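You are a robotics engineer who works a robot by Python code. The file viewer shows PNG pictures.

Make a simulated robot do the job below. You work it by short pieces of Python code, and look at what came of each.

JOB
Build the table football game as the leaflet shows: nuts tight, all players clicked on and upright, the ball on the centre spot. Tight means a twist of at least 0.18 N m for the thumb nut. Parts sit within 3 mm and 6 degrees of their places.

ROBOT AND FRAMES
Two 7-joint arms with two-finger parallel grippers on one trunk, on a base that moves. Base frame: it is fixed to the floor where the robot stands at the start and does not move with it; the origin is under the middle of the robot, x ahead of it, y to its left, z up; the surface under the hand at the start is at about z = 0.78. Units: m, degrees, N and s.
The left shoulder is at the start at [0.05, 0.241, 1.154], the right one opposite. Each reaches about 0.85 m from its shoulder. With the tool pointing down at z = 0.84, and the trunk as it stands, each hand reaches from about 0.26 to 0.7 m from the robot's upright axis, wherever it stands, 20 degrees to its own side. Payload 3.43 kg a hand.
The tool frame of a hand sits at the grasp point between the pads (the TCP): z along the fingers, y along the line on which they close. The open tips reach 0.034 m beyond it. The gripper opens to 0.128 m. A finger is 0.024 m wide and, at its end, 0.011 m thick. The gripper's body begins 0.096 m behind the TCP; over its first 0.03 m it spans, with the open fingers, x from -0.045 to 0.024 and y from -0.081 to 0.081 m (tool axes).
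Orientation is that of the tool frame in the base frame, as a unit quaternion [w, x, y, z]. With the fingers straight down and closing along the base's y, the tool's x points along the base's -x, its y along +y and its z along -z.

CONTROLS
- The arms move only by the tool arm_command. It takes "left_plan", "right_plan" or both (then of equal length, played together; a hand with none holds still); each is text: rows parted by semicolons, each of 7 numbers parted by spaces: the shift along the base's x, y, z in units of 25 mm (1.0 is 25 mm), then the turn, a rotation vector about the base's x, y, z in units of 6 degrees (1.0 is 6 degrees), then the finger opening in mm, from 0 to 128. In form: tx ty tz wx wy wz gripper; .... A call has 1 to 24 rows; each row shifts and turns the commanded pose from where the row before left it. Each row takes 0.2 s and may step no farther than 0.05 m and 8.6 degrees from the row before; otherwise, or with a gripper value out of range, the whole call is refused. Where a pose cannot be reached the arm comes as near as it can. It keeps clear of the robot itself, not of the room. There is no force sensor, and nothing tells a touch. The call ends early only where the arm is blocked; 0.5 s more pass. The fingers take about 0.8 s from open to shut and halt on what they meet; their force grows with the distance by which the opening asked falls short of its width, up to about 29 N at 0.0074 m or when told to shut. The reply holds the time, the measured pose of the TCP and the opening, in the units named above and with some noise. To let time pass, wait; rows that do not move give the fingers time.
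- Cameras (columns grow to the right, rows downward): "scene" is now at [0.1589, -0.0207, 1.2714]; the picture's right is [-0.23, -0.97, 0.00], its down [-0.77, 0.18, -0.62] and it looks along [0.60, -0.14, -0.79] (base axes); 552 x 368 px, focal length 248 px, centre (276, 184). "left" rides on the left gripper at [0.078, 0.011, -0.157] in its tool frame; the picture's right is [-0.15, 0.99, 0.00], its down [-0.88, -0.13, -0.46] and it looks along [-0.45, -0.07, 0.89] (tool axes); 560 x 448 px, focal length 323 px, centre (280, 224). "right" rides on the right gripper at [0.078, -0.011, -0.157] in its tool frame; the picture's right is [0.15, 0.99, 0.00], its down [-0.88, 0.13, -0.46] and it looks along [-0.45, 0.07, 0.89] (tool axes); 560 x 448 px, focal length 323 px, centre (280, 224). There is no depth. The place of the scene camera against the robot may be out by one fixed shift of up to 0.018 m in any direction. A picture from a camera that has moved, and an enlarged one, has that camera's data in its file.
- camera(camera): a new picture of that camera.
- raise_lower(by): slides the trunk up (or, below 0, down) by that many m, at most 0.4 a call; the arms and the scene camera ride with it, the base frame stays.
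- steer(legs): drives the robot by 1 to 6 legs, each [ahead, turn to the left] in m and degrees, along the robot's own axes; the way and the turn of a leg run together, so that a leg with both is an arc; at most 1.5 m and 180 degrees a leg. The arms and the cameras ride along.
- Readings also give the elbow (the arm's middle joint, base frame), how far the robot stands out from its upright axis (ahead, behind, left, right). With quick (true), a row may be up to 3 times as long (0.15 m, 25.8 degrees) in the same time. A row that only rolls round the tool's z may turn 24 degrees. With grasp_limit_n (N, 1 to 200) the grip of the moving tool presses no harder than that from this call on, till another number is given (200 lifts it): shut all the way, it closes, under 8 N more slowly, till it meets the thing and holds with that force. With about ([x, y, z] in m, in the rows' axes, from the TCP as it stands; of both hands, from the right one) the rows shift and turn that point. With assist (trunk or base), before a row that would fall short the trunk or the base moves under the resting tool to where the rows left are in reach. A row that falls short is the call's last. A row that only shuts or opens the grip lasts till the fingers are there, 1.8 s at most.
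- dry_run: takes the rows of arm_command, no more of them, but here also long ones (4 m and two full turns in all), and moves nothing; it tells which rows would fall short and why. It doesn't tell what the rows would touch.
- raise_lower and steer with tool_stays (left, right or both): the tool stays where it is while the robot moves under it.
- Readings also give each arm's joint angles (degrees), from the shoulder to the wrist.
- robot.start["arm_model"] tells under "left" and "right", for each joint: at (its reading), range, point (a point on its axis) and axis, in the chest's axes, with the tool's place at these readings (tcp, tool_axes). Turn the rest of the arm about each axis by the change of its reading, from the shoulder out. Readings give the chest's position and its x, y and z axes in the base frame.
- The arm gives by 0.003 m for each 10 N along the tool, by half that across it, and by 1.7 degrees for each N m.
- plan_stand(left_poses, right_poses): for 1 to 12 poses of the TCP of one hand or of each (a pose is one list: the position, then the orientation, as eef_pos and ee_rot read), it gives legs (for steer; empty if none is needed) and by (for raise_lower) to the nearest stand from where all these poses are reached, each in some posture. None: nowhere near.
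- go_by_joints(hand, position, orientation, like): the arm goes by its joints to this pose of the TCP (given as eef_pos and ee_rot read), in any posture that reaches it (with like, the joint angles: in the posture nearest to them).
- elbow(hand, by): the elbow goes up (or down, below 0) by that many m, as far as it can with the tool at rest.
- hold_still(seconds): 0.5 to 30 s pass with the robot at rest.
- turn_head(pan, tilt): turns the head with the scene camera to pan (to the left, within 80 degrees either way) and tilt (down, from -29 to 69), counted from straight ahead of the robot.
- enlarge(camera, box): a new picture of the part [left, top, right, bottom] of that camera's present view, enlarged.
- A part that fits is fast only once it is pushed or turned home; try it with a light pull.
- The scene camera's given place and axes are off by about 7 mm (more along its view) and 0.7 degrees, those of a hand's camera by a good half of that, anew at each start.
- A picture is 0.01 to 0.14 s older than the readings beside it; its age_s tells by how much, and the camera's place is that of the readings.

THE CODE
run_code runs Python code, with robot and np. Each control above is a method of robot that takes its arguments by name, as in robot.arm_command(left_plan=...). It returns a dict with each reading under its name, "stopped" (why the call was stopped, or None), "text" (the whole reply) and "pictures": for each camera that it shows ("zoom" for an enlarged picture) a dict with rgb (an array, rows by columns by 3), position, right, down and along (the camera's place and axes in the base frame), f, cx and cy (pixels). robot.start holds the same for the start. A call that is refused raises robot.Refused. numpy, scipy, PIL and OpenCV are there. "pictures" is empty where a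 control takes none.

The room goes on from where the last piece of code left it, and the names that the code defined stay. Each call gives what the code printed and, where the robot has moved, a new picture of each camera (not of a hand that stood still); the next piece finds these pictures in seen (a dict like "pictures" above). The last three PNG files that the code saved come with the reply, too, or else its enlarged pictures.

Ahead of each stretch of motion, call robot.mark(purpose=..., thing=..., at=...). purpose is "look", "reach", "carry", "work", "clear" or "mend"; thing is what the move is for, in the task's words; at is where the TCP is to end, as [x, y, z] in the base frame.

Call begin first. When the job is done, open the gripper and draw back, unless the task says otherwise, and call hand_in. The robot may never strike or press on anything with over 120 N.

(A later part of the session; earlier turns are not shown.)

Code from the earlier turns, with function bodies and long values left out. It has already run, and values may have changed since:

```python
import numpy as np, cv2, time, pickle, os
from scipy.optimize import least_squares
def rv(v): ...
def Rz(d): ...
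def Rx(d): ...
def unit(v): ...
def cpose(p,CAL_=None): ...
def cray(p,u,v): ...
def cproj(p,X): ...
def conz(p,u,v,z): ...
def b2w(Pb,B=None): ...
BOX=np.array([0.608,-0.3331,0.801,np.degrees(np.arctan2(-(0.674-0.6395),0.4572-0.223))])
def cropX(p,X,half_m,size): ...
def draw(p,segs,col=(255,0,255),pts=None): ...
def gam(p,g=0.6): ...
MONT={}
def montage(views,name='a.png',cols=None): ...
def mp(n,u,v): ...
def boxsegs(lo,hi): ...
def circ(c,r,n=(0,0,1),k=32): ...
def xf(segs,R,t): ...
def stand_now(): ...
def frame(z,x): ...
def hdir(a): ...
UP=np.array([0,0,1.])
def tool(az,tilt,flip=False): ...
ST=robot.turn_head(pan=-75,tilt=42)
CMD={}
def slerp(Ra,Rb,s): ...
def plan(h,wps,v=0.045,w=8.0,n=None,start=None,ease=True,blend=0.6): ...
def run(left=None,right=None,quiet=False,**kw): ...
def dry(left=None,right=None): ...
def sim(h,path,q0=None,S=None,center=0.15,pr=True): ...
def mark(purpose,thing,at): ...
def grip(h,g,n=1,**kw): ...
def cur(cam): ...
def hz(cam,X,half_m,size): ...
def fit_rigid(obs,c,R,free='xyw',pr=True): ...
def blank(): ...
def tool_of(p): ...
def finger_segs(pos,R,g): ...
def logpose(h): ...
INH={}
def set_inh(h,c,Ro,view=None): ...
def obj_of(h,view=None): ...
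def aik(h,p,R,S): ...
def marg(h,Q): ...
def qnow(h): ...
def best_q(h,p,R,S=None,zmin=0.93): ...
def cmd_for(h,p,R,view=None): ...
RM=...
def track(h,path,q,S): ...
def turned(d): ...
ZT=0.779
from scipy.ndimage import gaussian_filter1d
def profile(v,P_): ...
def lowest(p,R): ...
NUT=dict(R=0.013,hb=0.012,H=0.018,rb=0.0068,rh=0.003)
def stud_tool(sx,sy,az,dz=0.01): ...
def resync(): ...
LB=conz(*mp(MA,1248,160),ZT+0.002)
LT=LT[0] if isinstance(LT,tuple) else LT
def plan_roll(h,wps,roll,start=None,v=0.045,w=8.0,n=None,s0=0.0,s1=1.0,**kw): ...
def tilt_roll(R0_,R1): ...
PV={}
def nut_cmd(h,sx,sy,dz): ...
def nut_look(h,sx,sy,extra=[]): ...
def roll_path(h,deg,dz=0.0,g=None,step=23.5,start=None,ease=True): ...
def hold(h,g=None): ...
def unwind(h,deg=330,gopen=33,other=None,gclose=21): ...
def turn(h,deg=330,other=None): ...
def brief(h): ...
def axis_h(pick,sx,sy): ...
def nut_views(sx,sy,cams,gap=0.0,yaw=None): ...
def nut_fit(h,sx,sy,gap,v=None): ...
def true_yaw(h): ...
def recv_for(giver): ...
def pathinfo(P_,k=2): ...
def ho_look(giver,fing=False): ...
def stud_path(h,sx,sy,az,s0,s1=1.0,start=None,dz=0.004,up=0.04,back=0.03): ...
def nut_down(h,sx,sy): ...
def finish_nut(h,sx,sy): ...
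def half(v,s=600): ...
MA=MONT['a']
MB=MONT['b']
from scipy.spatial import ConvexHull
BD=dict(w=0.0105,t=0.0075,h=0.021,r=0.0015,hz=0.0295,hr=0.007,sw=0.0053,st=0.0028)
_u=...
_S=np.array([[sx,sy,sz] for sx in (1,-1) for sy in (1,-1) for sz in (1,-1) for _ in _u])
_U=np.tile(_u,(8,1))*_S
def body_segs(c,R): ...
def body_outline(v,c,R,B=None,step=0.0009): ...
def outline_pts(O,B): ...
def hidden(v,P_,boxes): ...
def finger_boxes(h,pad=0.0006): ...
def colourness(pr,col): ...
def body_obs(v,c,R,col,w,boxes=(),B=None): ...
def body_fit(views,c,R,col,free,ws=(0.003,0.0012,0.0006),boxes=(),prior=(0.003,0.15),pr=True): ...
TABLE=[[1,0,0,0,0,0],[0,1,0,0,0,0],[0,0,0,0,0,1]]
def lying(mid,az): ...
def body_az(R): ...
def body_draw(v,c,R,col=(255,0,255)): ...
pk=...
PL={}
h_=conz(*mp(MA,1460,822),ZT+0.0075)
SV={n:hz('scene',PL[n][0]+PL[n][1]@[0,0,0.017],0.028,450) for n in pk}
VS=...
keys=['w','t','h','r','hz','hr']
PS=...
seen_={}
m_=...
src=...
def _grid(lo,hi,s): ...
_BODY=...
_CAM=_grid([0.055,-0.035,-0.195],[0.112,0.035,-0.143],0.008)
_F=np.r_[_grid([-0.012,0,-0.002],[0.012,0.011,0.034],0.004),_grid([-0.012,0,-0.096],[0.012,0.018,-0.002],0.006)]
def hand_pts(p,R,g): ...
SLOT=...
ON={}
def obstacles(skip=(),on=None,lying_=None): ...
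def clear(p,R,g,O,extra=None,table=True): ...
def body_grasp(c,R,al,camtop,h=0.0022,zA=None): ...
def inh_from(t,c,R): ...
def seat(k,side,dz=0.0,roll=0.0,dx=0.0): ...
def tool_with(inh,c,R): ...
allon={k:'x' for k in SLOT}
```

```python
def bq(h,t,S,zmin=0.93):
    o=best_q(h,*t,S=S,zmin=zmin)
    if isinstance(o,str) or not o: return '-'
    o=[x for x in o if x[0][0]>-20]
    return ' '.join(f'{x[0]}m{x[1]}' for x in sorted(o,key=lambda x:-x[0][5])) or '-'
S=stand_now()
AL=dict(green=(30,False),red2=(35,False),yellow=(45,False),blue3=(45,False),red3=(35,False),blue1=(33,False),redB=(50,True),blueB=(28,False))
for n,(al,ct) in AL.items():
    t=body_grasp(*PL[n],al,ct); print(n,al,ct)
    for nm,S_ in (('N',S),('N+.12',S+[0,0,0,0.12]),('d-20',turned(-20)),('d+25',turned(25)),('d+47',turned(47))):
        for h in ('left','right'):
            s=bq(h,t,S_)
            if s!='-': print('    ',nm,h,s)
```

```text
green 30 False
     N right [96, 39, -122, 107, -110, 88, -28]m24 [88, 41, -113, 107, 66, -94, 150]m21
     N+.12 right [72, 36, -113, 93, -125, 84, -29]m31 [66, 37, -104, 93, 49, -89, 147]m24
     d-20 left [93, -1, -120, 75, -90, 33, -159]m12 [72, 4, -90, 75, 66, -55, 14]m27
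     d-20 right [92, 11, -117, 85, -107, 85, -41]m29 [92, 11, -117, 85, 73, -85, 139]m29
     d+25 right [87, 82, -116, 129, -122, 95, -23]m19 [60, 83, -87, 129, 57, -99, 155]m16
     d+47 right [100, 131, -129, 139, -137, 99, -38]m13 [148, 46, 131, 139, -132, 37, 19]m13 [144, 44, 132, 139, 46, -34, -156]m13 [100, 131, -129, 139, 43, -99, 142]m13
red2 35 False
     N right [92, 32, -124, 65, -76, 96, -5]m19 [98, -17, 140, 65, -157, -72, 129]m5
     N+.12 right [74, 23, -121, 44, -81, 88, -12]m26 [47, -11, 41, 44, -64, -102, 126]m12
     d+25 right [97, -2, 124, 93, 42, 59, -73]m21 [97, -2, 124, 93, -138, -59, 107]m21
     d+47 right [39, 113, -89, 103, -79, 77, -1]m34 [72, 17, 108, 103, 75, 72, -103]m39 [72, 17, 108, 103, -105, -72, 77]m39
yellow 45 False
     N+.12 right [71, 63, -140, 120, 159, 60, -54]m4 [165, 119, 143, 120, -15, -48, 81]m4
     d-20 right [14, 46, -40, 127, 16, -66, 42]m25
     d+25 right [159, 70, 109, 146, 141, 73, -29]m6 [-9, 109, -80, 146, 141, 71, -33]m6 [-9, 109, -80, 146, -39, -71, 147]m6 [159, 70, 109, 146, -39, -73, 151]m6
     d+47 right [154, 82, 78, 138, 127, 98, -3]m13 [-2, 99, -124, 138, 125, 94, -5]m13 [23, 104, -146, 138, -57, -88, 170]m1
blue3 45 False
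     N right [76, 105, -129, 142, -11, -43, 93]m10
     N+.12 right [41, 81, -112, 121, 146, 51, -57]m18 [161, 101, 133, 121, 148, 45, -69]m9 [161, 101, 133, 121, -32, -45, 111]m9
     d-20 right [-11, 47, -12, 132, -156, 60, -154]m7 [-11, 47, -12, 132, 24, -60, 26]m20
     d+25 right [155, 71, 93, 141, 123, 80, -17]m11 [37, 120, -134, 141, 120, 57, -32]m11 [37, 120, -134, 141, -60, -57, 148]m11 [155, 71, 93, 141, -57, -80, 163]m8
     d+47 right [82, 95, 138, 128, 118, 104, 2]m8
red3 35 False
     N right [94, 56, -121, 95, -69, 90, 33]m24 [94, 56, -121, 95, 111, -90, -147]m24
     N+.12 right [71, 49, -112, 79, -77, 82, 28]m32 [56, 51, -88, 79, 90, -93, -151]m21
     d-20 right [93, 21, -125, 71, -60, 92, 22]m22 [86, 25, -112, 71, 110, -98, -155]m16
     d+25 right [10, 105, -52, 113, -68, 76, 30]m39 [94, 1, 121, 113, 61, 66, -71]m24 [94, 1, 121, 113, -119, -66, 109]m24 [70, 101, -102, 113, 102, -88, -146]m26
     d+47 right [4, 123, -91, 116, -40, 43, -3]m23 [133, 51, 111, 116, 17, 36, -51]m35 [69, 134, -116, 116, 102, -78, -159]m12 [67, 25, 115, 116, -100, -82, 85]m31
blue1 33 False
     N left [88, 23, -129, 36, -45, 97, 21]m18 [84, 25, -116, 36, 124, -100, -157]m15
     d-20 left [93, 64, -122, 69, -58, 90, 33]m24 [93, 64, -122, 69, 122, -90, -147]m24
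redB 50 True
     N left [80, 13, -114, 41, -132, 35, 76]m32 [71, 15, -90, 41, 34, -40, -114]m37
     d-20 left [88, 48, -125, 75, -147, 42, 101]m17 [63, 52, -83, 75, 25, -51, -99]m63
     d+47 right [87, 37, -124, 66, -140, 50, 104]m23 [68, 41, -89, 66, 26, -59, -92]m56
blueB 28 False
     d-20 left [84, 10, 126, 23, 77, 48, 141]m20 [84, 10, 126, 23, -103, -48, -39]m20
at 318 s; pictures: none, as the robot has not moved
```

```python
for k in ('yk','b0','b2','r0','r2','gk'):
    for side in (1,-1):
        for al,ct in ((32,False),(45,False),(45,True)):
            t=tool_with(inh_from(body_grasp(*PL['yellow'],al,ct),*PL['yellow']),*seat(k,side))
            for h in ('left','right'):
                s=bq(h,t,S)
                if s!='-' and (h=='left')==(side>0): print(k,side,al,ct,h,s)
                elif s!='-': print(k,side,al,ct,'   X',h,s)
```

```text
yk 1 32 False left [61, 57, -78, 91, -47, 52, -80]m60 [40, 51, -46, 91, 114, -64, 110]m50
yk 1 45 False left [65, 55, -76, 96, -67, 57, -60]m55 [65, 55, -76, 96, 113, -57, 120]m50
yk 1 45 True left [75, 56, -89, 96, -60, 52, 117]m54 [60, 54, -69, 96, 110, -60, -58]m54
yk -1 32 False right [70, 25, -89, 81, -55, 40, -65]m47 [65, 24, -81, 81, 116, -45, 119]m47
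yk -1 45 False    X left [95, -13, -124, 55, -82, 106, 157]m8 [95, -13, -124, 55, 98, -106, -23]m8
yk -1 45 False right [75, 21, -89, 82, -73, 48, -45]m43 [84, 20, -101, 82, 119, -41, 130]m41
yk -1 45 True    X left [95, -13, -124, 55, -82, 106, -23]m8 [95, -13, -124, 55, 98, -106, 157]m8
yk -1 45 True right [86, 19, -105, 82, -56, 39, 128]m42 [75, 21, -89, 82, 107, -48, -45]m43
b0 1 32 False left [28, 39, -36, 106, -88, 64, -52]m46 [45, 50, -61, 106, 105, -48, 125]m46
b0 1 45 False left [40, 39, -46, 109, -97, 70, -37]m43 [87, 48, -107, 109, 112, -34, 137]m35
b0 1 45 True left [87, 48, -107, 109, -68, 34, 137]m35 [40, 39, -46, 109, 83, -70, -37]m43
b0 -1 32 False right [43, 37, -54, 98, -79, 60, -57]m53 [53, 41, -68, 98, 110, -51, 120]m52
b0 -1 45 False right [56, 37, -66, 101, -87, 62, -43]m50 [83, 39, -101, 101, 115, -41, 131]m41
b0 -1 45 True right [83, 39, -101, 101, -65, 41, 131]m41 [56, 37, -66, 101, 93, -62, -43]m50
b2 1 32 False left [67, 40, -81, 77, -50, 50, -75]m62 [52, 35, -57, 77, 110, -61, 113]m53
b2 1 45 False left [73, 37, -83, 81, -66, 54, -57]m60 [73, 37, -83, 81, 114, -54, 123]m48
b2 1 45 True left [79, 37, -93, 81, -58, 50, 120]m51 [67, 36, -73, 81, 106, -59, -55]m55
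b2 -1 32 False right [73, 28, -89, 66, -42, 53, -82]m51 [59, 25, -63, 66, 114, -64, 107]m48
b2 -1 45 False right [78, 26, -90, 70, -58, 56, -65]m48 [73, 26, -81, 70, 114, -60, 118]m48
b2 -1 45 True right [78, 26, -90, 70, -58, 56, 115]m48 [73, 26, -81, 70, 114, -60, -62]m48
r0 1 32 False left [36, 28, -47, 103, -98, 59, -42]m49 [78, 38, -103, 103, 122, -22, 126]m42
r0 1 45 False left [49, 28, -58, 104, -104, 65, -27]m48 [97, 29, -119, 104, 117, -21, 145]m26
r0 1 45 False    X right [95, -17, -120, 64, -84, 107, 163]m5 [95, -17, -120, 64, 96, -107, -17]m5
r0 1 45 True left [97, 29, -119, 104, -63, 21, 145]m26 [49, 28, -58, 104, 76, -65, -27]m48
r0 1 45 True    X right [95, -17, -120, 64, -84, 107, -17]m5 [95, -17, -120, 64, 96, -107, 163]m5
r0 -1 32 False right [50, 51, -63, 96, -60, 59, -73]m56 [42, 48, -51, 96, 113, -64, 110]m50
r0 -1 45 False right [58, 50, -67, 101, -74, 62, -56]m50 [67, 52, -79, 101, 112, -57, 122]m50
r0 -1 45 True right [72, 52, -86, 101, -65, 54, 120]m50 [58, 50, -67, 101, 106, -62, -56]m50
r2 1 32 False left [73, 28, -91, 74, -47, 41, -70]m51 [62, 27, -73, 74, 114, -49, 117]m49
r2 1 45 False left [78, 25, -91, 75, -66, 47, -50]m47 [81, 24, -95, 75, 118, -45, 128]m43
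r2 1 45 True left [83, 24, -99, 75, -57, 43, 126]m45 [78, 25, -91, 75, 114, -47, -50]m47
r2 -1 32 False right [74, 37, -91, 64, -36, 62, -90]m53 [59, 34, -61, 64, 120, -71, 99]m43
r2 -1 45 False right [79, 36, -92, 70, -51, 61, -75]m54 [71, 35, -77, 70, 117, -67, 109]m46
r2 -1 45 True right [79, 36, -92, 70, -51, 61, 105]m54 [71, 35, -77, 70, 117, -67, -71]m46
gk 1 32 False left [71, 20, -91, 81, -66, 31, -50]m43 [74, 20, -95, 81, 120, -29, 128]m42
gk 1 32 False    X right [93, -16, -134, 55, -88, 108, 151]m6 [93, -16, -134, 55, 92, -108, -29]m6
gk 1 45 False left [76, 15, -90, 80, -81, 43, -31]m38 [91, 12, -112, 80, 125, -29, 139]m32
gk 1 45 False    X right [99, -7, -127, 67, -85, 100, 154]m15 [99, -7, -127, 67, 95, -100, -26]m15
gk 1 45 True left [91, 12, -112, 80, -55, 29, 139]m32 [76, 15, -90, 80, 99, -43, -31]m38
gk 1 45 True    X right [99, -7, -127, 67, -85, 100, -26]m15 [99, -7, -127, 67, 95, -100, 154]m15
gk -1 32 False right [73, 52, -91, 74, -34, 65, -96]m49 [51, 48, -55, 74, 123, -76, 95]m39
gk -1 45 False right [80, 53, -95, 82, -48, 62, -81]m52 [64, 51, -70, 82, 117, -71, 105]m43
gk -1 45 True right [80, 53, -95, 82, -48, 62, 99]m52 [64, 51, -70, 82, 117, -71, -75]m43
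at 318 s; pictures: none, as the robot has not moved
```

```python
def bm(h,t,S,zmin=0.93):
    r=aik(h,*t,S)
    if r is None: return -99,None
    Q,E=r; m=marg(h,Q); m[E[:,2]<zmin]=-99; m[(Q[...,5]<15)|(Q[...,4]>20)|(Q[...,2]>0)]=-99; i=np.unravel_index(np.argmax(m),m.shape); return (int(m[i]),Q[i]) if m[i]>-50 else (-99,None)
jobs=[('yellow','right',32,False),('yellow','right',45,False),('blue3','right',32,False),('blue3','right',45,False),('green','right',30,False),('red3','right',35,False),('red2','right',32,False),('blue1','left',33,False),('redB','left',50,True),('blueB','left',28,False)]
T_=[body_grasp(*PL[n],al,ct) for n,h,al,ct in jobs]; inh32=inh_from(T_[0],*PL['yellow'])
T_+=[tool_with(inh32,*seat(k,-1)) for k in ('yk','r2')]; H_=[j[1] for j in jobs]+['right']*2
print('                 ',' '.join(f'{j[0][:5]}{j[2]}' for j in jobs),'yk r2')
for back in (0,0.08):
  for d in (0,-10,-20,-30,-40):
    for dz in (-0.08,0,0.1):
        S_=turned(d); S_[:2]-=back*hdir(-12.2)[:2]; S_[3]=1.152+dz
        print(f'b{back:.2f} d{d:3d} z{dz:5.2f}',' '.join(f'{bm(h,t,S_)[0]:7d}' for h,t in zip(H_,T_)).replace('-99','  .'))
```

```text
yello32 yello45 blue332 blue345 green30 red335 red232 blue133 redB50 blueB28 yk r2
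b0.00 d  0 z-0.08       8       2       4       0      22      18      16      13      35       .      50      51
b0.00 d  0 z 0.00      14      -8      11      -6      24      25      21      17      32       .      48      53
b0.00 d  0 z 0.10       0     -13      -2     -15      29      31      27       .       .       .      42      45
b0.00 d-10 z-0.08      15       9      10       5      25      18      16      17      29       .      34      44
b0.00 d-10 z 0.00      18      -3      16      -8      27      23      20      23      23       .      32      40
b0.00 d-10 z 0.10       4      -6       8      -2      31      28      24      27      20       .      26       .
b0.00 d-20 z-0.08      24      13      17      11      27      19      12      17      24       7      18      19
b0.00 d-20 z 0.00      23       0      23       7      29      22      15      24      17      10      15       .
b0.00 d-20 z 0.10       9      -6      10       2      31      26       .      31      10       .       5       .
b0.00 d-30 z-0.08      34      17      26      19      23      15       .      30      19       2       0       .
b0.00 d-30 z 0.00      29       4      28       9      23      19       .      24      11       4      -5       .
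b0.00 d-30 z 0.10      15      -5      15       5      20      20       .      36       2      12       .       .
b0.00 d-40 z-0.08      44      21      36      24      11       8       .      31      18      14       .       .
b0.00 d-40 z 0.00      34       9      34      13      10       7       .      40       6       0       .       .
b0.00 d-40 z 0.10      23      -1      21       6       4       .       .      41      -5       6       .       .
b0.08 d  0 z-0.08      23      13      17      11      24      16      12       .       .       .      39      28
b0.08 d  0 z 0.00      23       0      22     -12      28      21      17       .       .       .      36       .
b0.08 d  0 z 0.10       9      -7      10      -6      33      27       .       .       .       .      26       .
b0.08 d-10 z-0.08      32      15      24      17      27      14       .       .      24       .      19       .
b0.08 d-10 z 0.00      28       2      26       7      30      19       .       .       .       .      13       .
b0.08 d-10 z 0.10      14      -7      13       1      35      23       .       .       .       .       .       .
b0.08 d-20 z-0.08      42      19      33      20      26      10       .      11      36       .       .       .
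b0.08 d-20 z 0.00      33       6      31       8      25      13       .      16      33       .       .       .
b0.08 d-20 z 0.10      21      -5      17       1      19       .       .       .       .       .       .       .
b0.08 d-30 z-0.08      45      24      41      23      10       .       .      12      30       .       .       .
b0.08 d-30 z 0.00      38      11      36      12       7       .       .      20      25       .       .       .
b0.08 d-30 z 0.10      29       0      24       3       .       .       .      22      24       .       .       .
b0.08 d-40 z-0.08      37      30      37      28       .       .       .      27      26       .       .       .
b0.08 d-40 z 0.00      37      17      38      17       .       .       .      19      18       .       .       .
b0.08 d-40 z 0.10      32       6      33       8       .       .       .      30       9       .       .       .
at 318 s; pictures: none, as the robot has not moved
```

```python
def hand_segs(h,B=((-0.047,-0.081,-0.16),(0.028,0.081,-0.096))):
    p,R=tool_of(cur(h)); return xf(boxsegs(*B)+boxsegs([0.055,-0.035,-0.195],[0.112,0.035,-0.143])+boxsegs([-0.048,-0.048,-0.33],[0.048,0.048,-0.16]),R,p)
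pl,Rl=tool_of(cur('left')); pr_,Rr_=tool_of(cur('right'))
vs=[draw(hz('right',pl-Rl[:,2]*0.14,0.16,900),hand_segs('left')),draw(hz('scene',pr_-Rr_[:,2]*0.15,0.16,900),hand_segs('right')),draw(hz('scene',pl-Rl[:,2]*0.15,0.16,900),hand_segs('left'))]
montage([gam(v,0.7) for v in vs[:2]],'a.png',2); montage([gam(vs[2],0.7)],'b.png'); MA=MONT['a']; MB=MONT['b']
```

```text
at 318 s; pictures: a.png, b.png
```

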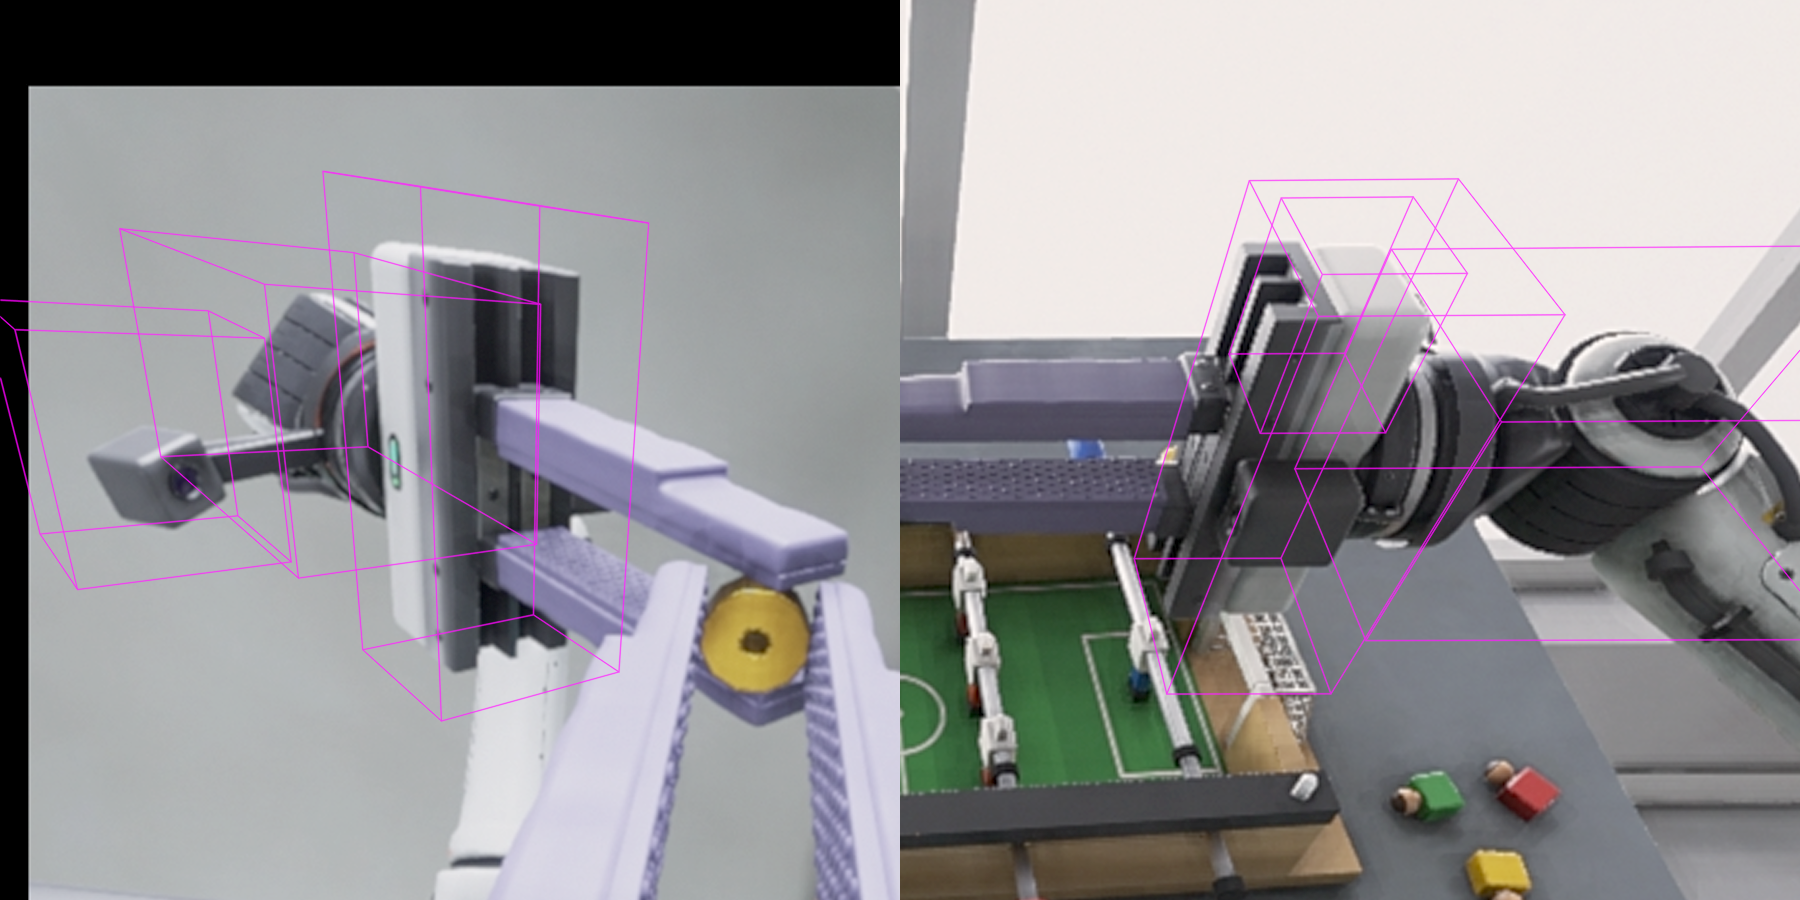

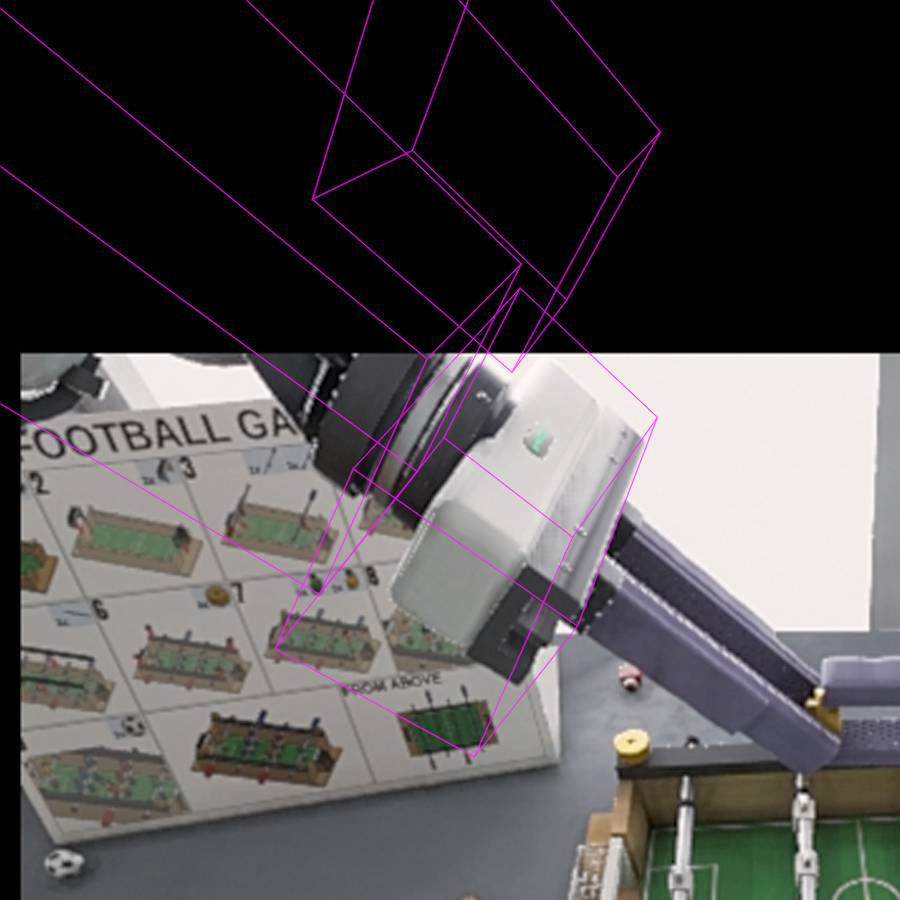

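```python
def on_plane(pick,p,R,ax,val):
    o,d=cray(*pick); a=R.T@(o-p); dd=R.T@d; return np.round((a+dd*(val-a[ax])/dd[ax])*1000)
for px in ((476,266),(476,668),(450,670),(412,254),(372,255),(392,625),(410,645)): print(px,on_plane(mp(MA,*px),pl,Rl,0,0.023))
for px in ((580,274),): print(px,on_plane(mp(MA,*px),pl,Rl,0,-0.023))
for px in ((1274,320),(1338,320),(1166,615),(1428,318),(1290,610)): print(px,on_plane(mp(MA,*px),pr_,Rr_,0,-0.023))
for px in ((1243,243),(1380,248)): print(px,on_plane(mp(MA,*px),pr_,Rr_,0,0.023))
for px in ((1240,462),(1340,462),(1228,562),(1325,562)): print(px,on_plane(mp(MA,*px),pr_,Rr_,0,-0.045))
for px in ((90,462),(170,425),(228,490),(172,528)): print('cam',px,on_plane(mp(MA,*px),pl,Rl,1,0.011))
```

```text
(476, 266) [ 23. -65. -77.]
(476, 668) [ 23.  55. -81.]
(450, 670) [ 23.  64. -99.]
(412, 254) [  23.  -64. -113.]
(372, 255) [  23.  -61. -140.]
(392, 625) [  23.   65. -143.]
(410, 645) [  23.   67. -129.]
(580, 274) [-23. -64. -98.]
(1274, 320) [-23. -65. -96.]
(1338, 320) [ -23.  -65. -114.]
(1166, 615) [-23.  61. -95.]
(1428, 318) [ -23.  -66. -140.]
(1290, 610) [ -23.   59. -143.]
(1243, 243) [ 23. -64. -98.]
(1380, 248) [  23.  -62. -142.]
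(1240, 462) [-45. -32. -91.]
(1340, 462) [ -45.  -31. -121.]
(1228, 562) [ -45.   11. -100.]
(1325, 562) [ -45.   11. -132.]
cam (90, 462) [  96.   11. -189.]
cam (170, 425) [  63.   11. -235.]
cam (228, 490) [  69.   11. -148.]
cam (172, 528) [  92.   11. -118.]
at 318 s; pictures: none, as the robot has not moved
```

```python
_BODY=np.r_[_grid([-0.025,-0.068,-0.148],[0.025,0.068,-0.096],0.006),_grid([-0.046,-0.025,-0.138],[-0.02,0.025,-0.096],0.006),np.array([[0.044*np.cos(a),0.044*np.sin(a),z] for a in np.radians(np.arange(0,360,15)) for z in np.arange(-0.148,-0.215,-0.008)]),_grid([-0.05,-0.05,-0.31],[0.05,0.05,-0.215],0.012)]
_CAM=_grid([0.058,-0.032,-0.195],[0.108,0.032,-0.145],0.008)
for n in ('green','blue1','redB','blueB'):
    O=obstacles(skip=(n,)); print(n,round(body_az(PL[n][1])))
    for ct in (True,False): print('   camtop',ct,[(al,)+clear(*body_grasp(*PL[n],al,ct),0.034,O) for al in (25,30,35,40,45,50,55)])
for al in (30,35,40,45):
  for ct in (True,False):
    t=body_grasp(*PL['blueB'],al,ct); out=[]
    for d in (0,-10,-20,-30,-45):
        for dz in (-0.1,0):
            S_=turned(d); S_[3]=1.152+dz; m,q=bm('left',t,S_); out.append(f'{d},{dz}:{m}')
    print(al,ct,out)
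t=body_grasp(*PL['blueB'],40,True); S_=turned(-10); print(best_q('left',*t,S=S_))
```

```text
green -92
   camtop True [(25, 9, 'finger', 'yellow'), (30, 2, 'body', 'nut-1-1'), (35, -4, 'body', 'nut-1-1'), (40, -7, 'body', 'nut-1-1'), (45, -11, 'body', 'rail-1'), (50, -11, 'body', 'rail-1'), (55, -11, 'body', 'rail-1')]
   camtop False [(25, 9, 'finger', 'yellow'), (30, 9, 'finger', 'yellow'), (35, 3, 'finger', 'goal-1'), (40, -8, 'cam', 'rail-1'), (45, -11, 'cam', 'rail-1'), (50, -11, 'cam', 'rail-1'), (55, -11, 'cam', 'rail-1')]
blue1 -177
   camtop True [(25, 50, 'finger', 'goal1'), (30, 51, 'finger', 'goal1'), (35, 51, 'finger', 'goal1'), (40, 36, 'body', 'leaflet'), (45, 9, 'body', 'leaflet'), (50, -5, 'body', 'leaflet'), (55, -5, 'body', 'leaflet')]
   camtop False [(25, 50, 'finger', 'goal1'), (30, 39, 'cam', 'leaflet'), (35, 21, 'cam', 'leaflet'), (40, 4, 'cam', 'leaflet'), (45, -5, 'cam', 'leaflet'), (50, -5, 'cam', 'leaflet'), (55, -5, 'body', 'leaflet')]
redB -2
   camtop True [(25, 6, 'body', 'leaflet'), (30, 6, 'body', 'leaflet'), (35, 6, 'body', 'leaflet'), (40, 6, 'body', 'leaflet'), (45, 7, 'body', 'leaflet'), (50, 11, 'body', 'leaflet'), (55, 6, 'body', 'nut11')]
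   camtop False [(25, 6, 'body', 'leaflet'), (30, 6, 'body', 'leaflet'), (35, 6, 'body', 'leaflet'), (40, -3, 'cam', 'nut11'), (45, -5, 'cam', 'nut11'), (50, -10, 'cam', 'rail1'), (55, -11, 'cam', 'rail1')]
blueB -33
   camtop True [(25, 28, 'finger', 'redB'), (30, 26, 'body', 'leaflet'), (35, 19, 'body', 'leaflet'), (40, 14, 'body', 'leaflet'), (45, 8, 'body', 'leaflet'), (50, 4, 'body', 'leaflet'), (55, 0, 'body', 'leaflet')]
   camtop False [(25, 28, 'finger', 'redB'), (30, 26, 'body', 'leaflet'), (35, 19, 'body', 'leaflet'), (40, 14, 'body', 'leaflet'), (45, 8, 'body', 'leaflet'), (50, 4, 'body', 'leaflet'), (55, 0, 'body', 'leaflet')]
30 True ['0,-0.1:-99', '0,0:-99', '-10,-0.1:-99', '-10,0:-99', '-20,-0.1:38', '-20,0:27', '-30,-0.1:56', '-30,0:49', '-45,-0.1:58', '-45,0:65']
30 False ['0,-0.1:-99', '0,0:-99', '-10,-0.1:-99', '-10,0:-99', '-20,-0.1:5', '-20,0:8', '-30,-0.1:3', '-30,0:3', '-45,-0.1:18', '-45,0:11']
35 True ['0,-0.1:-99', '0,0:-99', '-10,-0.1:18', '-10,0:-99', '-20,-0.1:48', '-20,0:39', '-30,-0.1:62', '-30,0:56', '-45,-0.1:54', '-45,0:63']
35 False ['0,-0.1:-99', '0,0:-99', '-10,-0.1:10', '-10,0:-99', '-20,-0.1:0', '-20,0:8', '-30,-0.1:6', '-30,0:3', '-45,-0.1:19', '-45,0:7']
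40 True ['0,-0.1:-99', '0,0:-99', '-10,-0.1:34', '-10,0:14', '-20,-0.1:55', '-20,0:46', '-30,-0.1:61', '-30,0:58', '-45,-0.1:52', '-45,0:60']
40 False ['0,-0.1:-99', '0,0:-99', '-10,-0.1:7', '-10,0:14', '-20,-0.1:4', '-20,0:8', '-30,-0.1:10', '-30,0:11', '-45,-0.1:11', '-45,0:16']
45 True ['0,-0.1:-99', '0,0:-99', '-10,-0.1:43', '-10,0:29', '-20,-0.1:58', '-20,0:51', '-30,-0.1:55', '-30,0:53', '-45,-0.1:49', '-45,0:49']
45 False ['0,-0.1:-99', '0,0:-99', '-10,-0.1:1', '-10,0:14', '-20,-0.1:11', '-20,0:8', '-30,-0.1:18', '-30,0:24', '-45,-0.1:22', '-45,0:30']
[([80, 2, 130, 17, 83, 37, -45], 14, 1.09), ([80, 2, 130, 17, -97, -37, 135], 14, 1.09)]
at 318 s; pictures: none, as the robot has not moved
```

```python
def pclear(path,O,load=None,k=1):
    out=[]
    for i,(p,R,g) in enumerate(path):
        if i%k and i<len(path)-1: continue
        ex=None if load is None else _grid([-0.011,-0.0073,0],[0.011,0.0073,0.0342],0.006)@(R@load[1]).T+p+R@load[0]
        out.append(clear(p,R,max(g,22)/1000,O,ex)+(i,))
    return out
def lean_paths(h,pts,R1,g,start=None,q0=None,S=None,leans=((0,0),(20,0),(-20,0),(0,20),(0,-20),(20,20),(-20,-20),(20,-20),(-20,20)),hold=1,s0=0.05,s1=0.95,last=0.97,top=4,O=None,load=None,pr=True):
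    """paths through pts (first: lift without turning; last: end), with a lean in the middle; best first"""
    st=start or CMD[h]; Rt,roll=tilt_roll(st[1],R1); q0=qnow(h) if q0 is None else q0; S=stand_now() if S is None else S; res=[]
    P_=[st[0]]+[np.asarray(x,float) for x in pts]; d=np.cumsum([np.linalg.norm(b-a)*(i>=hold)*(0.3 if i==len(pts)-1 else 1) for i,(a,b) in enumerate(zip(P_,P_[1:]))]); d=d/d[-1]
    for lx,ly in leans:
        wps=[(x,rv(np.radians([lx,ly,0])*np.sin(np.pi*s)**2)@slerp(st[1],Rt,s),g) for x,s in zip(P_[1:],d)]
        for rl in (roll,roll-360*np.sign(roll)):
            if abs(rl)>260: continue
            path=plan_roll(h,wps,rl,start=st,s0=s0,s1=s1); m,qs,ez,jump=track(h,path,q0,S)
            if m>-40: res.append((min(m,22)-0.5*len(path)-max(0,jump-16)*0.7-max(0,0.95-ez)*300,path,m,qs,ez,jump,rl,(lx,ly)))
    res.sort(key=lambda x:-x[0])
    if pr:
        for x in res[:top]: print(f'  {h[0]} lean{x[7]} n={len(x[1])} roll={x[6]:.0f} m={x[2]:.0f} ez={x[4]:.2f} jump={x[5]:.0f}',np.round(x[3][-1]).astype(int).tolist(),min(pclear(x[1],O,load)[1:]) if O else '')
        if not res: print('  no path')
    return res
S=stand_now(); p,R,g=CMD['right']
for az in (-10,0,10):
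    t=stud_tool(-1,-1,az,0.005); print(az)
    res=lean_paths('right',[p-R[:,2]*0.03,t[0]+[0.01,-0.02,0.06],t[0]+[0,0,0.02],t[0]],t[1],0,top=2,s1=1.0)
    if res: SP=[(t[0],t[1]@Rz(a),0) for a in range(15,281+az+10,15)]; sim('right',SP,q0=res[0][3][-1],center=0)
p,R,g=CMD['left']; gb=body_grasp(*PL['blue1'],33,False)
resl=lean_paths('left',[p-R[:,2]*0.04,(p+gb[0])/2+[-0.02,0.03,0.09],gb[0]+[-0.01,0,0.07],gb[0]+[0,0,0.022]],gb[1],36,start=[p,R,42],O=obstacles())
```

```text
-10
  r lean(-20, -20) n=28 roll=-183 m=4 ez=0.96 jump=6 [63, 45, -57, 118, -101, 111, -117] 
  r lean(-20, 0) n=27 roll=-183 m=4 ez=0.96 jump=7 [63, 45, -56, 118, -101, 111, -117] 
sim right n=18 end=[61, 44, -53, 118, -102, 113, 152] margin=2@3 err=0.3 jump=15 elbz=1.05
0
  r lean(-20, 0) n=28 roll=-193 m=3 ez=0.96 jump=7 [62, 45, -55, 118, -101, 111, -127] 
  r lean(-20, -20) n=30 roll=-193 m=4 ez=0.96 jump=6 [63, 45, -56, 118, -101, 111, -127] 
sim right n=19 end=[61, 44, -53, 118, -102, 113, 157] margin=2@2 err=0.3 jump=15 elbz=1.05
10
  r lean(-20, 0) n=29 roll=-203 m=3 ez=0.96 jump=7 [62, 44, -55, 118, -101, 112, -137] 
  r lean(-20, -20) n=31 roll=-203 m=4 ez=0.96 jump=6 [63, 45, -56, 118, -101, 111, -137] 
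sim right n=20 end=[61, 44, -53, 118, -102, 113, 162] margin=2@2 err=0.3 jump=15 elbz=1.05
  l lean(0, 0) n=18 roll=-119 m=15 ez=1.13 jump=6 [88, 26, -120, 40, -53, 100, 24] (12, 'finger', 'blue1', 17)
  l lean(20, -20) n=19 roll=-119 m=15 ez=1.13 jump=9 [88, 26, -120, 40, -53, 100, 24] (12, 'finger', 'blue1', 18)
  l lean(20, 0) n=21 roll=-119 m=16 ez=1.13 jump=6 [89, 26, -121, 40, -52, 99, 24] (12, 'finger', 'blue1', 20)
  l lean(-20, 0) n=21 roll=-119 m=15 ez=1.13 jump=6 [88, 26, -119, 40, -53, 100, 24] (12, 'finger', 'blue1', 20)
at 318 s; pictures: none, as the robot has not moved
```

```python
p,R,g=CMD['right']; t=stud_tool(-1,-1,-5,0.006)
res=lean_paths('right',[p-R[:,2]*0.03,t[0]+[0.01,-0.02,0.06],t[0]+[0,0,0.02],t[0]],t[1],0,top=1,s1=1.0,leans=((-20,0),)); RP=res[0][1]; pathinfo(RP,3)
print(min(pclear(RP,obstacles())[:-3]))
p,R,g=CMD['left']
LP=resl[0][1]; print(min(pclear(LP,obstacles(skip=('blue1',)))))
dry(left=LP,right=RP)
mark('carry','thumb nut',RP[-1][0])
grip('left',42,quiet=True)
run(left=LP,right=RP); logpose('left')
pl,Rl=tool_of(cur('left')); Sf=finger_segs(pl,Rl,ST['left_grip_width']); c_,R_=PL['blue1']
e=[gam(draw(body_draw(hz(cm,c_+R_[:,2]*0.015,0.035,600),c_,R_),Sf,(0,255,255)),0.7) for cm in ('left','scene')]
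nut_look('right',-1,-1,e)
```

```text
r lean(-20, 0) n=28 roll=-188 m=3 ez=0.96 jump=7 [63, 45, -56, 118, -101, 111, -122] 
[ 0.554 -0.336  1.024] tipz 1.004 z [ 0.22  0.98 -0.  ] cam [ 0.608 -0.509  1.024]
[ 0.544 -0.368  1.02 ] tipz 0.993 z [ 0.22  0.97 -0.13] cam [ 0.594 -0.536  1.067]
[ 0.535 -0.39   1.015] tipz 0.982 z [ 0.21  0.92 -0.32] cam [ 0.574 -0.533  1.118]
[ 0.526 -0.411  1.009] tipz 0.975 z [ 0.2   0.85 -0.49] cam [ 0.546 -0.517  1.155]
[ 0.517 -0.432  1.004] tipz 0.971 z [ 0.18  0.75 -0.64] cam [ 0.512 -0.496  1.173]
[ 0.508 -0.454  0.998] tipz 0.961 z [ 0.16  0.61 -0.77] cam [ 0.476 -0.479  1.175]
[ 0.5   -0.475  0.993] tipz 0.953 z [ 0.13  0.46 -0.88] cam [ 0.441 -0.473  1.164]
[ 0.491 -0.497  0.987] tipz 0.948 z [ 0.1   0.29 -0.95] cam [ 0.41  -0.482  1.149]
[ 0.481 -0.498  0.964] tipz 0.928 z [ 0.04  0.12 -0.99] cam [ 0.391 -0.482  1.121]
[ 0.476 -0.488  0.924] tipz 0.89 z [ 0.  0. -1.] cam [ 0.386 -0.48   1.081]
(48, 'finger', 'nut-1-1', 24)
(39, 'cam', 'leaflet', 17)
DRY every row is in reach
l p=[ 0.677  -0.0241  0.8389] err=[-2.9  0.2  0.6] rot=[-0.33  0.02  0.14] g=36.4 q=[88, 27, -118, 41, -54, 100, 25] elb=[0.54 0.08 1.13]
r p=[ 0.475  -0.4873  0.9231] err=[-0.9  0.6 -1.4] rot=[ 0.23  0.1  -0.04] g=24.6 q=[73, 49, -69, 118, -96, 102, -121] elb=[ 0.29 -0.71  1.1 ]
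t 324.8 stand [  0.1315  -0.2069 -12.5742   1.1529] stopped None
left tool-cmd [-1.8  0.1  1.2] [-0.34 -0.05  0.08] cam-read [ 2.  -0.5  1.4]
right reg n 97 of 97 med 0.043 dv [-0.31  0.58 -0.69 -2.85 -0.17  0.61]
boss end - stud top [0.2 0.9 3.7] [-0.0011 -0.0042 -1.    ] cmd z 0.9245 tool z 0.9221
at 325 s; pictures: scene, right, left, a.png
```

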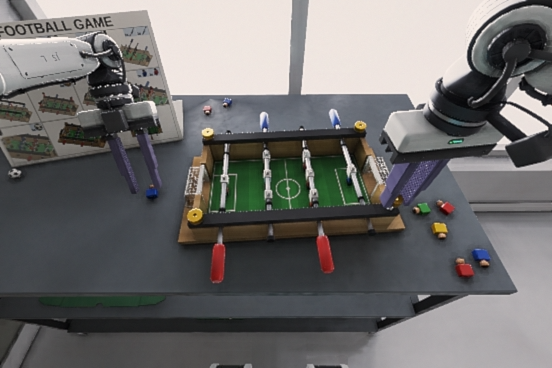

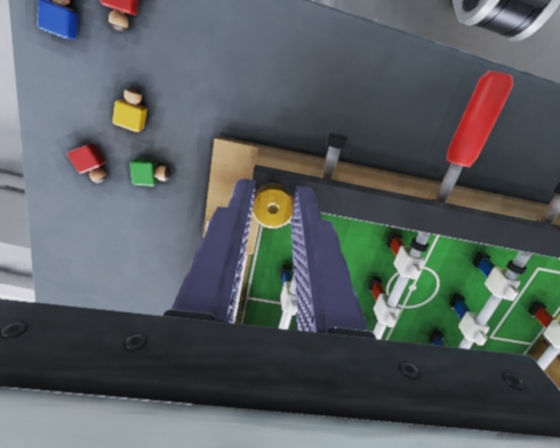

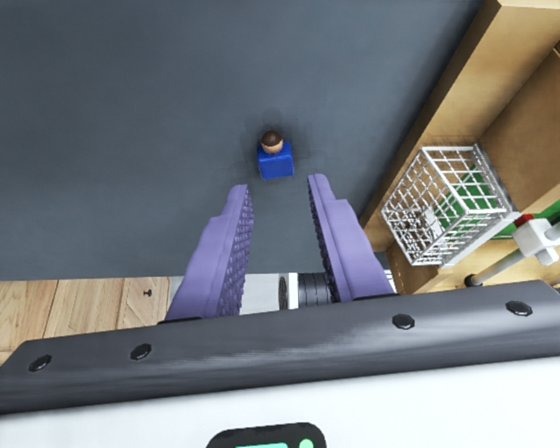

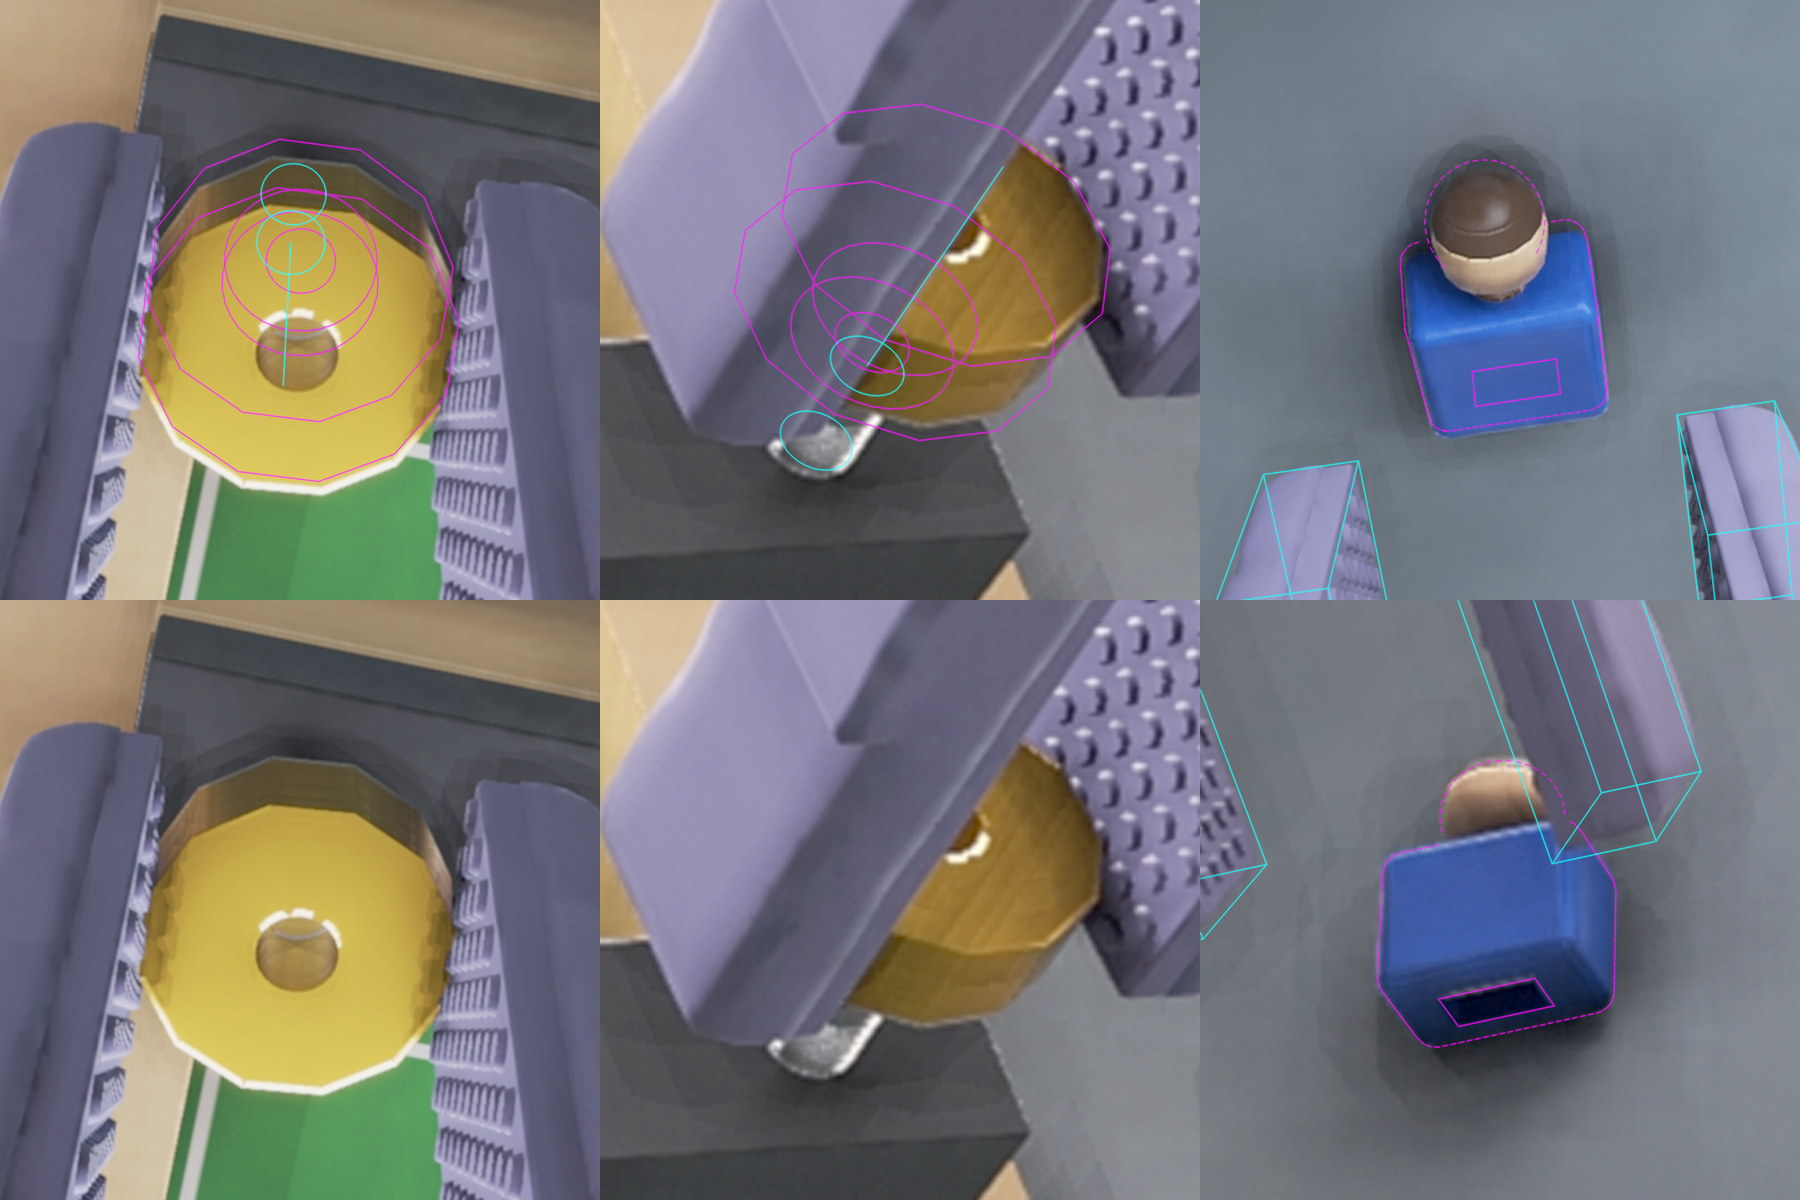

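```python
MA=MONT['a']; c,Rn=obj_of('right'); t=np.radians(15+30*np.arange(12)); ring=np.c_[np.cos(t),np.sin(t),0*t]*NUT['R']
def nearest(px,cands):
    pk_=mp(MA,*px); uv=cproj(pk_[0],cands@Rn.T+c); return cands[np.argmin(np.linalg.norm(uv-pk_[1:],axis=1))]
obs=[(np.zeros(3),mp(MA,297,955))]
for px,pm in (((272,805),(277,187)),((358,813),(362,198)),((245,1089),(237,470)),((322,1093),(319,481)),((975,952),(972,366)),((1048,943),(1053,357)),((1093,910),(1102,313))): obs.append((nearest(pm,ring),mp(MA,*px)))
for px,pm in (((274,758),(279,139)),((359,767),(361,150)),((922,1025),(920,440)),((996,1016),(999,431))): obs.append((nearest(pm,ring+[0,0,NUT['hb']]),mp(MA,*px)))
c2_,R2_=fit_rigid(obs,c,Rn,'xyz'); fit_rigid(obs,c,Rn,'xyzuvw')
set_inh('right',c2_,R2_); print(np.round(INH['right'][0]*1000,1))
c_,R_=PL['blue1']; vs=[hz(cm,c_+R_[:,2]*0.015,0.03,600) for cm in ('left','scene')]; fb=finger_boxes('left')
a_=body_fit(vs[:1],c_,R_,'b',TABLE,boxes=fb); b_=body_fit(vs[1:],c_,R_,'b',TABLE,boxes=fb); blank()
```

```text
fit {'x': 1.0, 'y': -0.04, 'z': 0.63} res [0.12 0.32 0.22 0.72 0.42 0.46 0.09 1.02 0.52 0.24 0.43 0.11]
fit {'x': 1.04, 'y': 0.02, 'z': 0.5, 'u': 0.83, 'v': -0.9, 'w': 1.71} res [0.15 0.23 0.16 0.27 0.27 0.3  0.13 1.03 0.3  0.27 0.46 0.22]
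[-1.7  0.  24.8]
  fit n=[123] in=0.85 d=[-1.3 -0.3 -0.5] +-[0.1 0.1 0.6]
  fit n=[93] in=0.95 d=[ 0.3 -0.  -0.1] +-[0.1 0.1 0.8]
at 325 s; pictures: z.png
```

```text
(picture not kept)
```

```python
PL['blue1']=lying((a_[0]*0.35+b_[0]*0.65)+b_[1][:,2]*BD['h']/2,(body_az(a_[1])+body_az(b_[1]))/2)
gb=body_grasp(*PL['blue1'],33,False,h=0.0025); al=cmd_for('left',*gb); print(np.round((al[0]-CMD['left'][0])*1000,1))
a=nut_cmd('right',-1,-1,0.0); print(np.round((a[0]-CMD['right'][0])*1000,1))
mark('work','thumb nut',a[0]-[0,0,0.0095])
run(quiet=True,right=[(a[0]+[0,0,z],a[1],0) for z in (0.002,0,-0.003,-0.0065,-0.0095)],left=plan('left',[(al[0]+[-0.0008,0,0],al[1],36)],n=5)); brief('right'); logpose('left')
pl,Rl=tool_of(cur('left')); Sf=finger_segs(pl,Rl,ST['left_grip_width']); print(lowest(pl,Rl),np.round((pl-gb[0])*1000,1)); c_,R_=PL['blue1']
e=[gam(draw(body_draw(hz(cm,c_+R_[:,2]*0.015,0.035,600),c_,R_),Sf,(0,255,255)),0.7) for cm in ('left','scene')]
nut_look('right',-1,-1,e)
```

```text
[  1.5  -0.3 -22.9]
[-1.2 -1.1 -4.4]
  r t=326.3 err=[-1.1  1.1 -0.6] yaw=-0.04 g=24.6 q7=-121
left tool-cmd [-0.1  0.   1.9] [-0.28 -0.18  0.01] cam-read [ 0.4 -1.5  1.3]
0.003136641959193387 [ 0.8 -0.1  0.7]
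right reg n 84 of 87 med 0.033 dv [-0.03  0.16  0.05 -0.94  0.58 -0.42]
boss end - stud top [-0.6  0.3 -7.5] [-0.001  -0.0028 -1.    ] cmd z 0.9106 tool z 0.9102
at 326 s; pictures: scene, right, left, a.png
```

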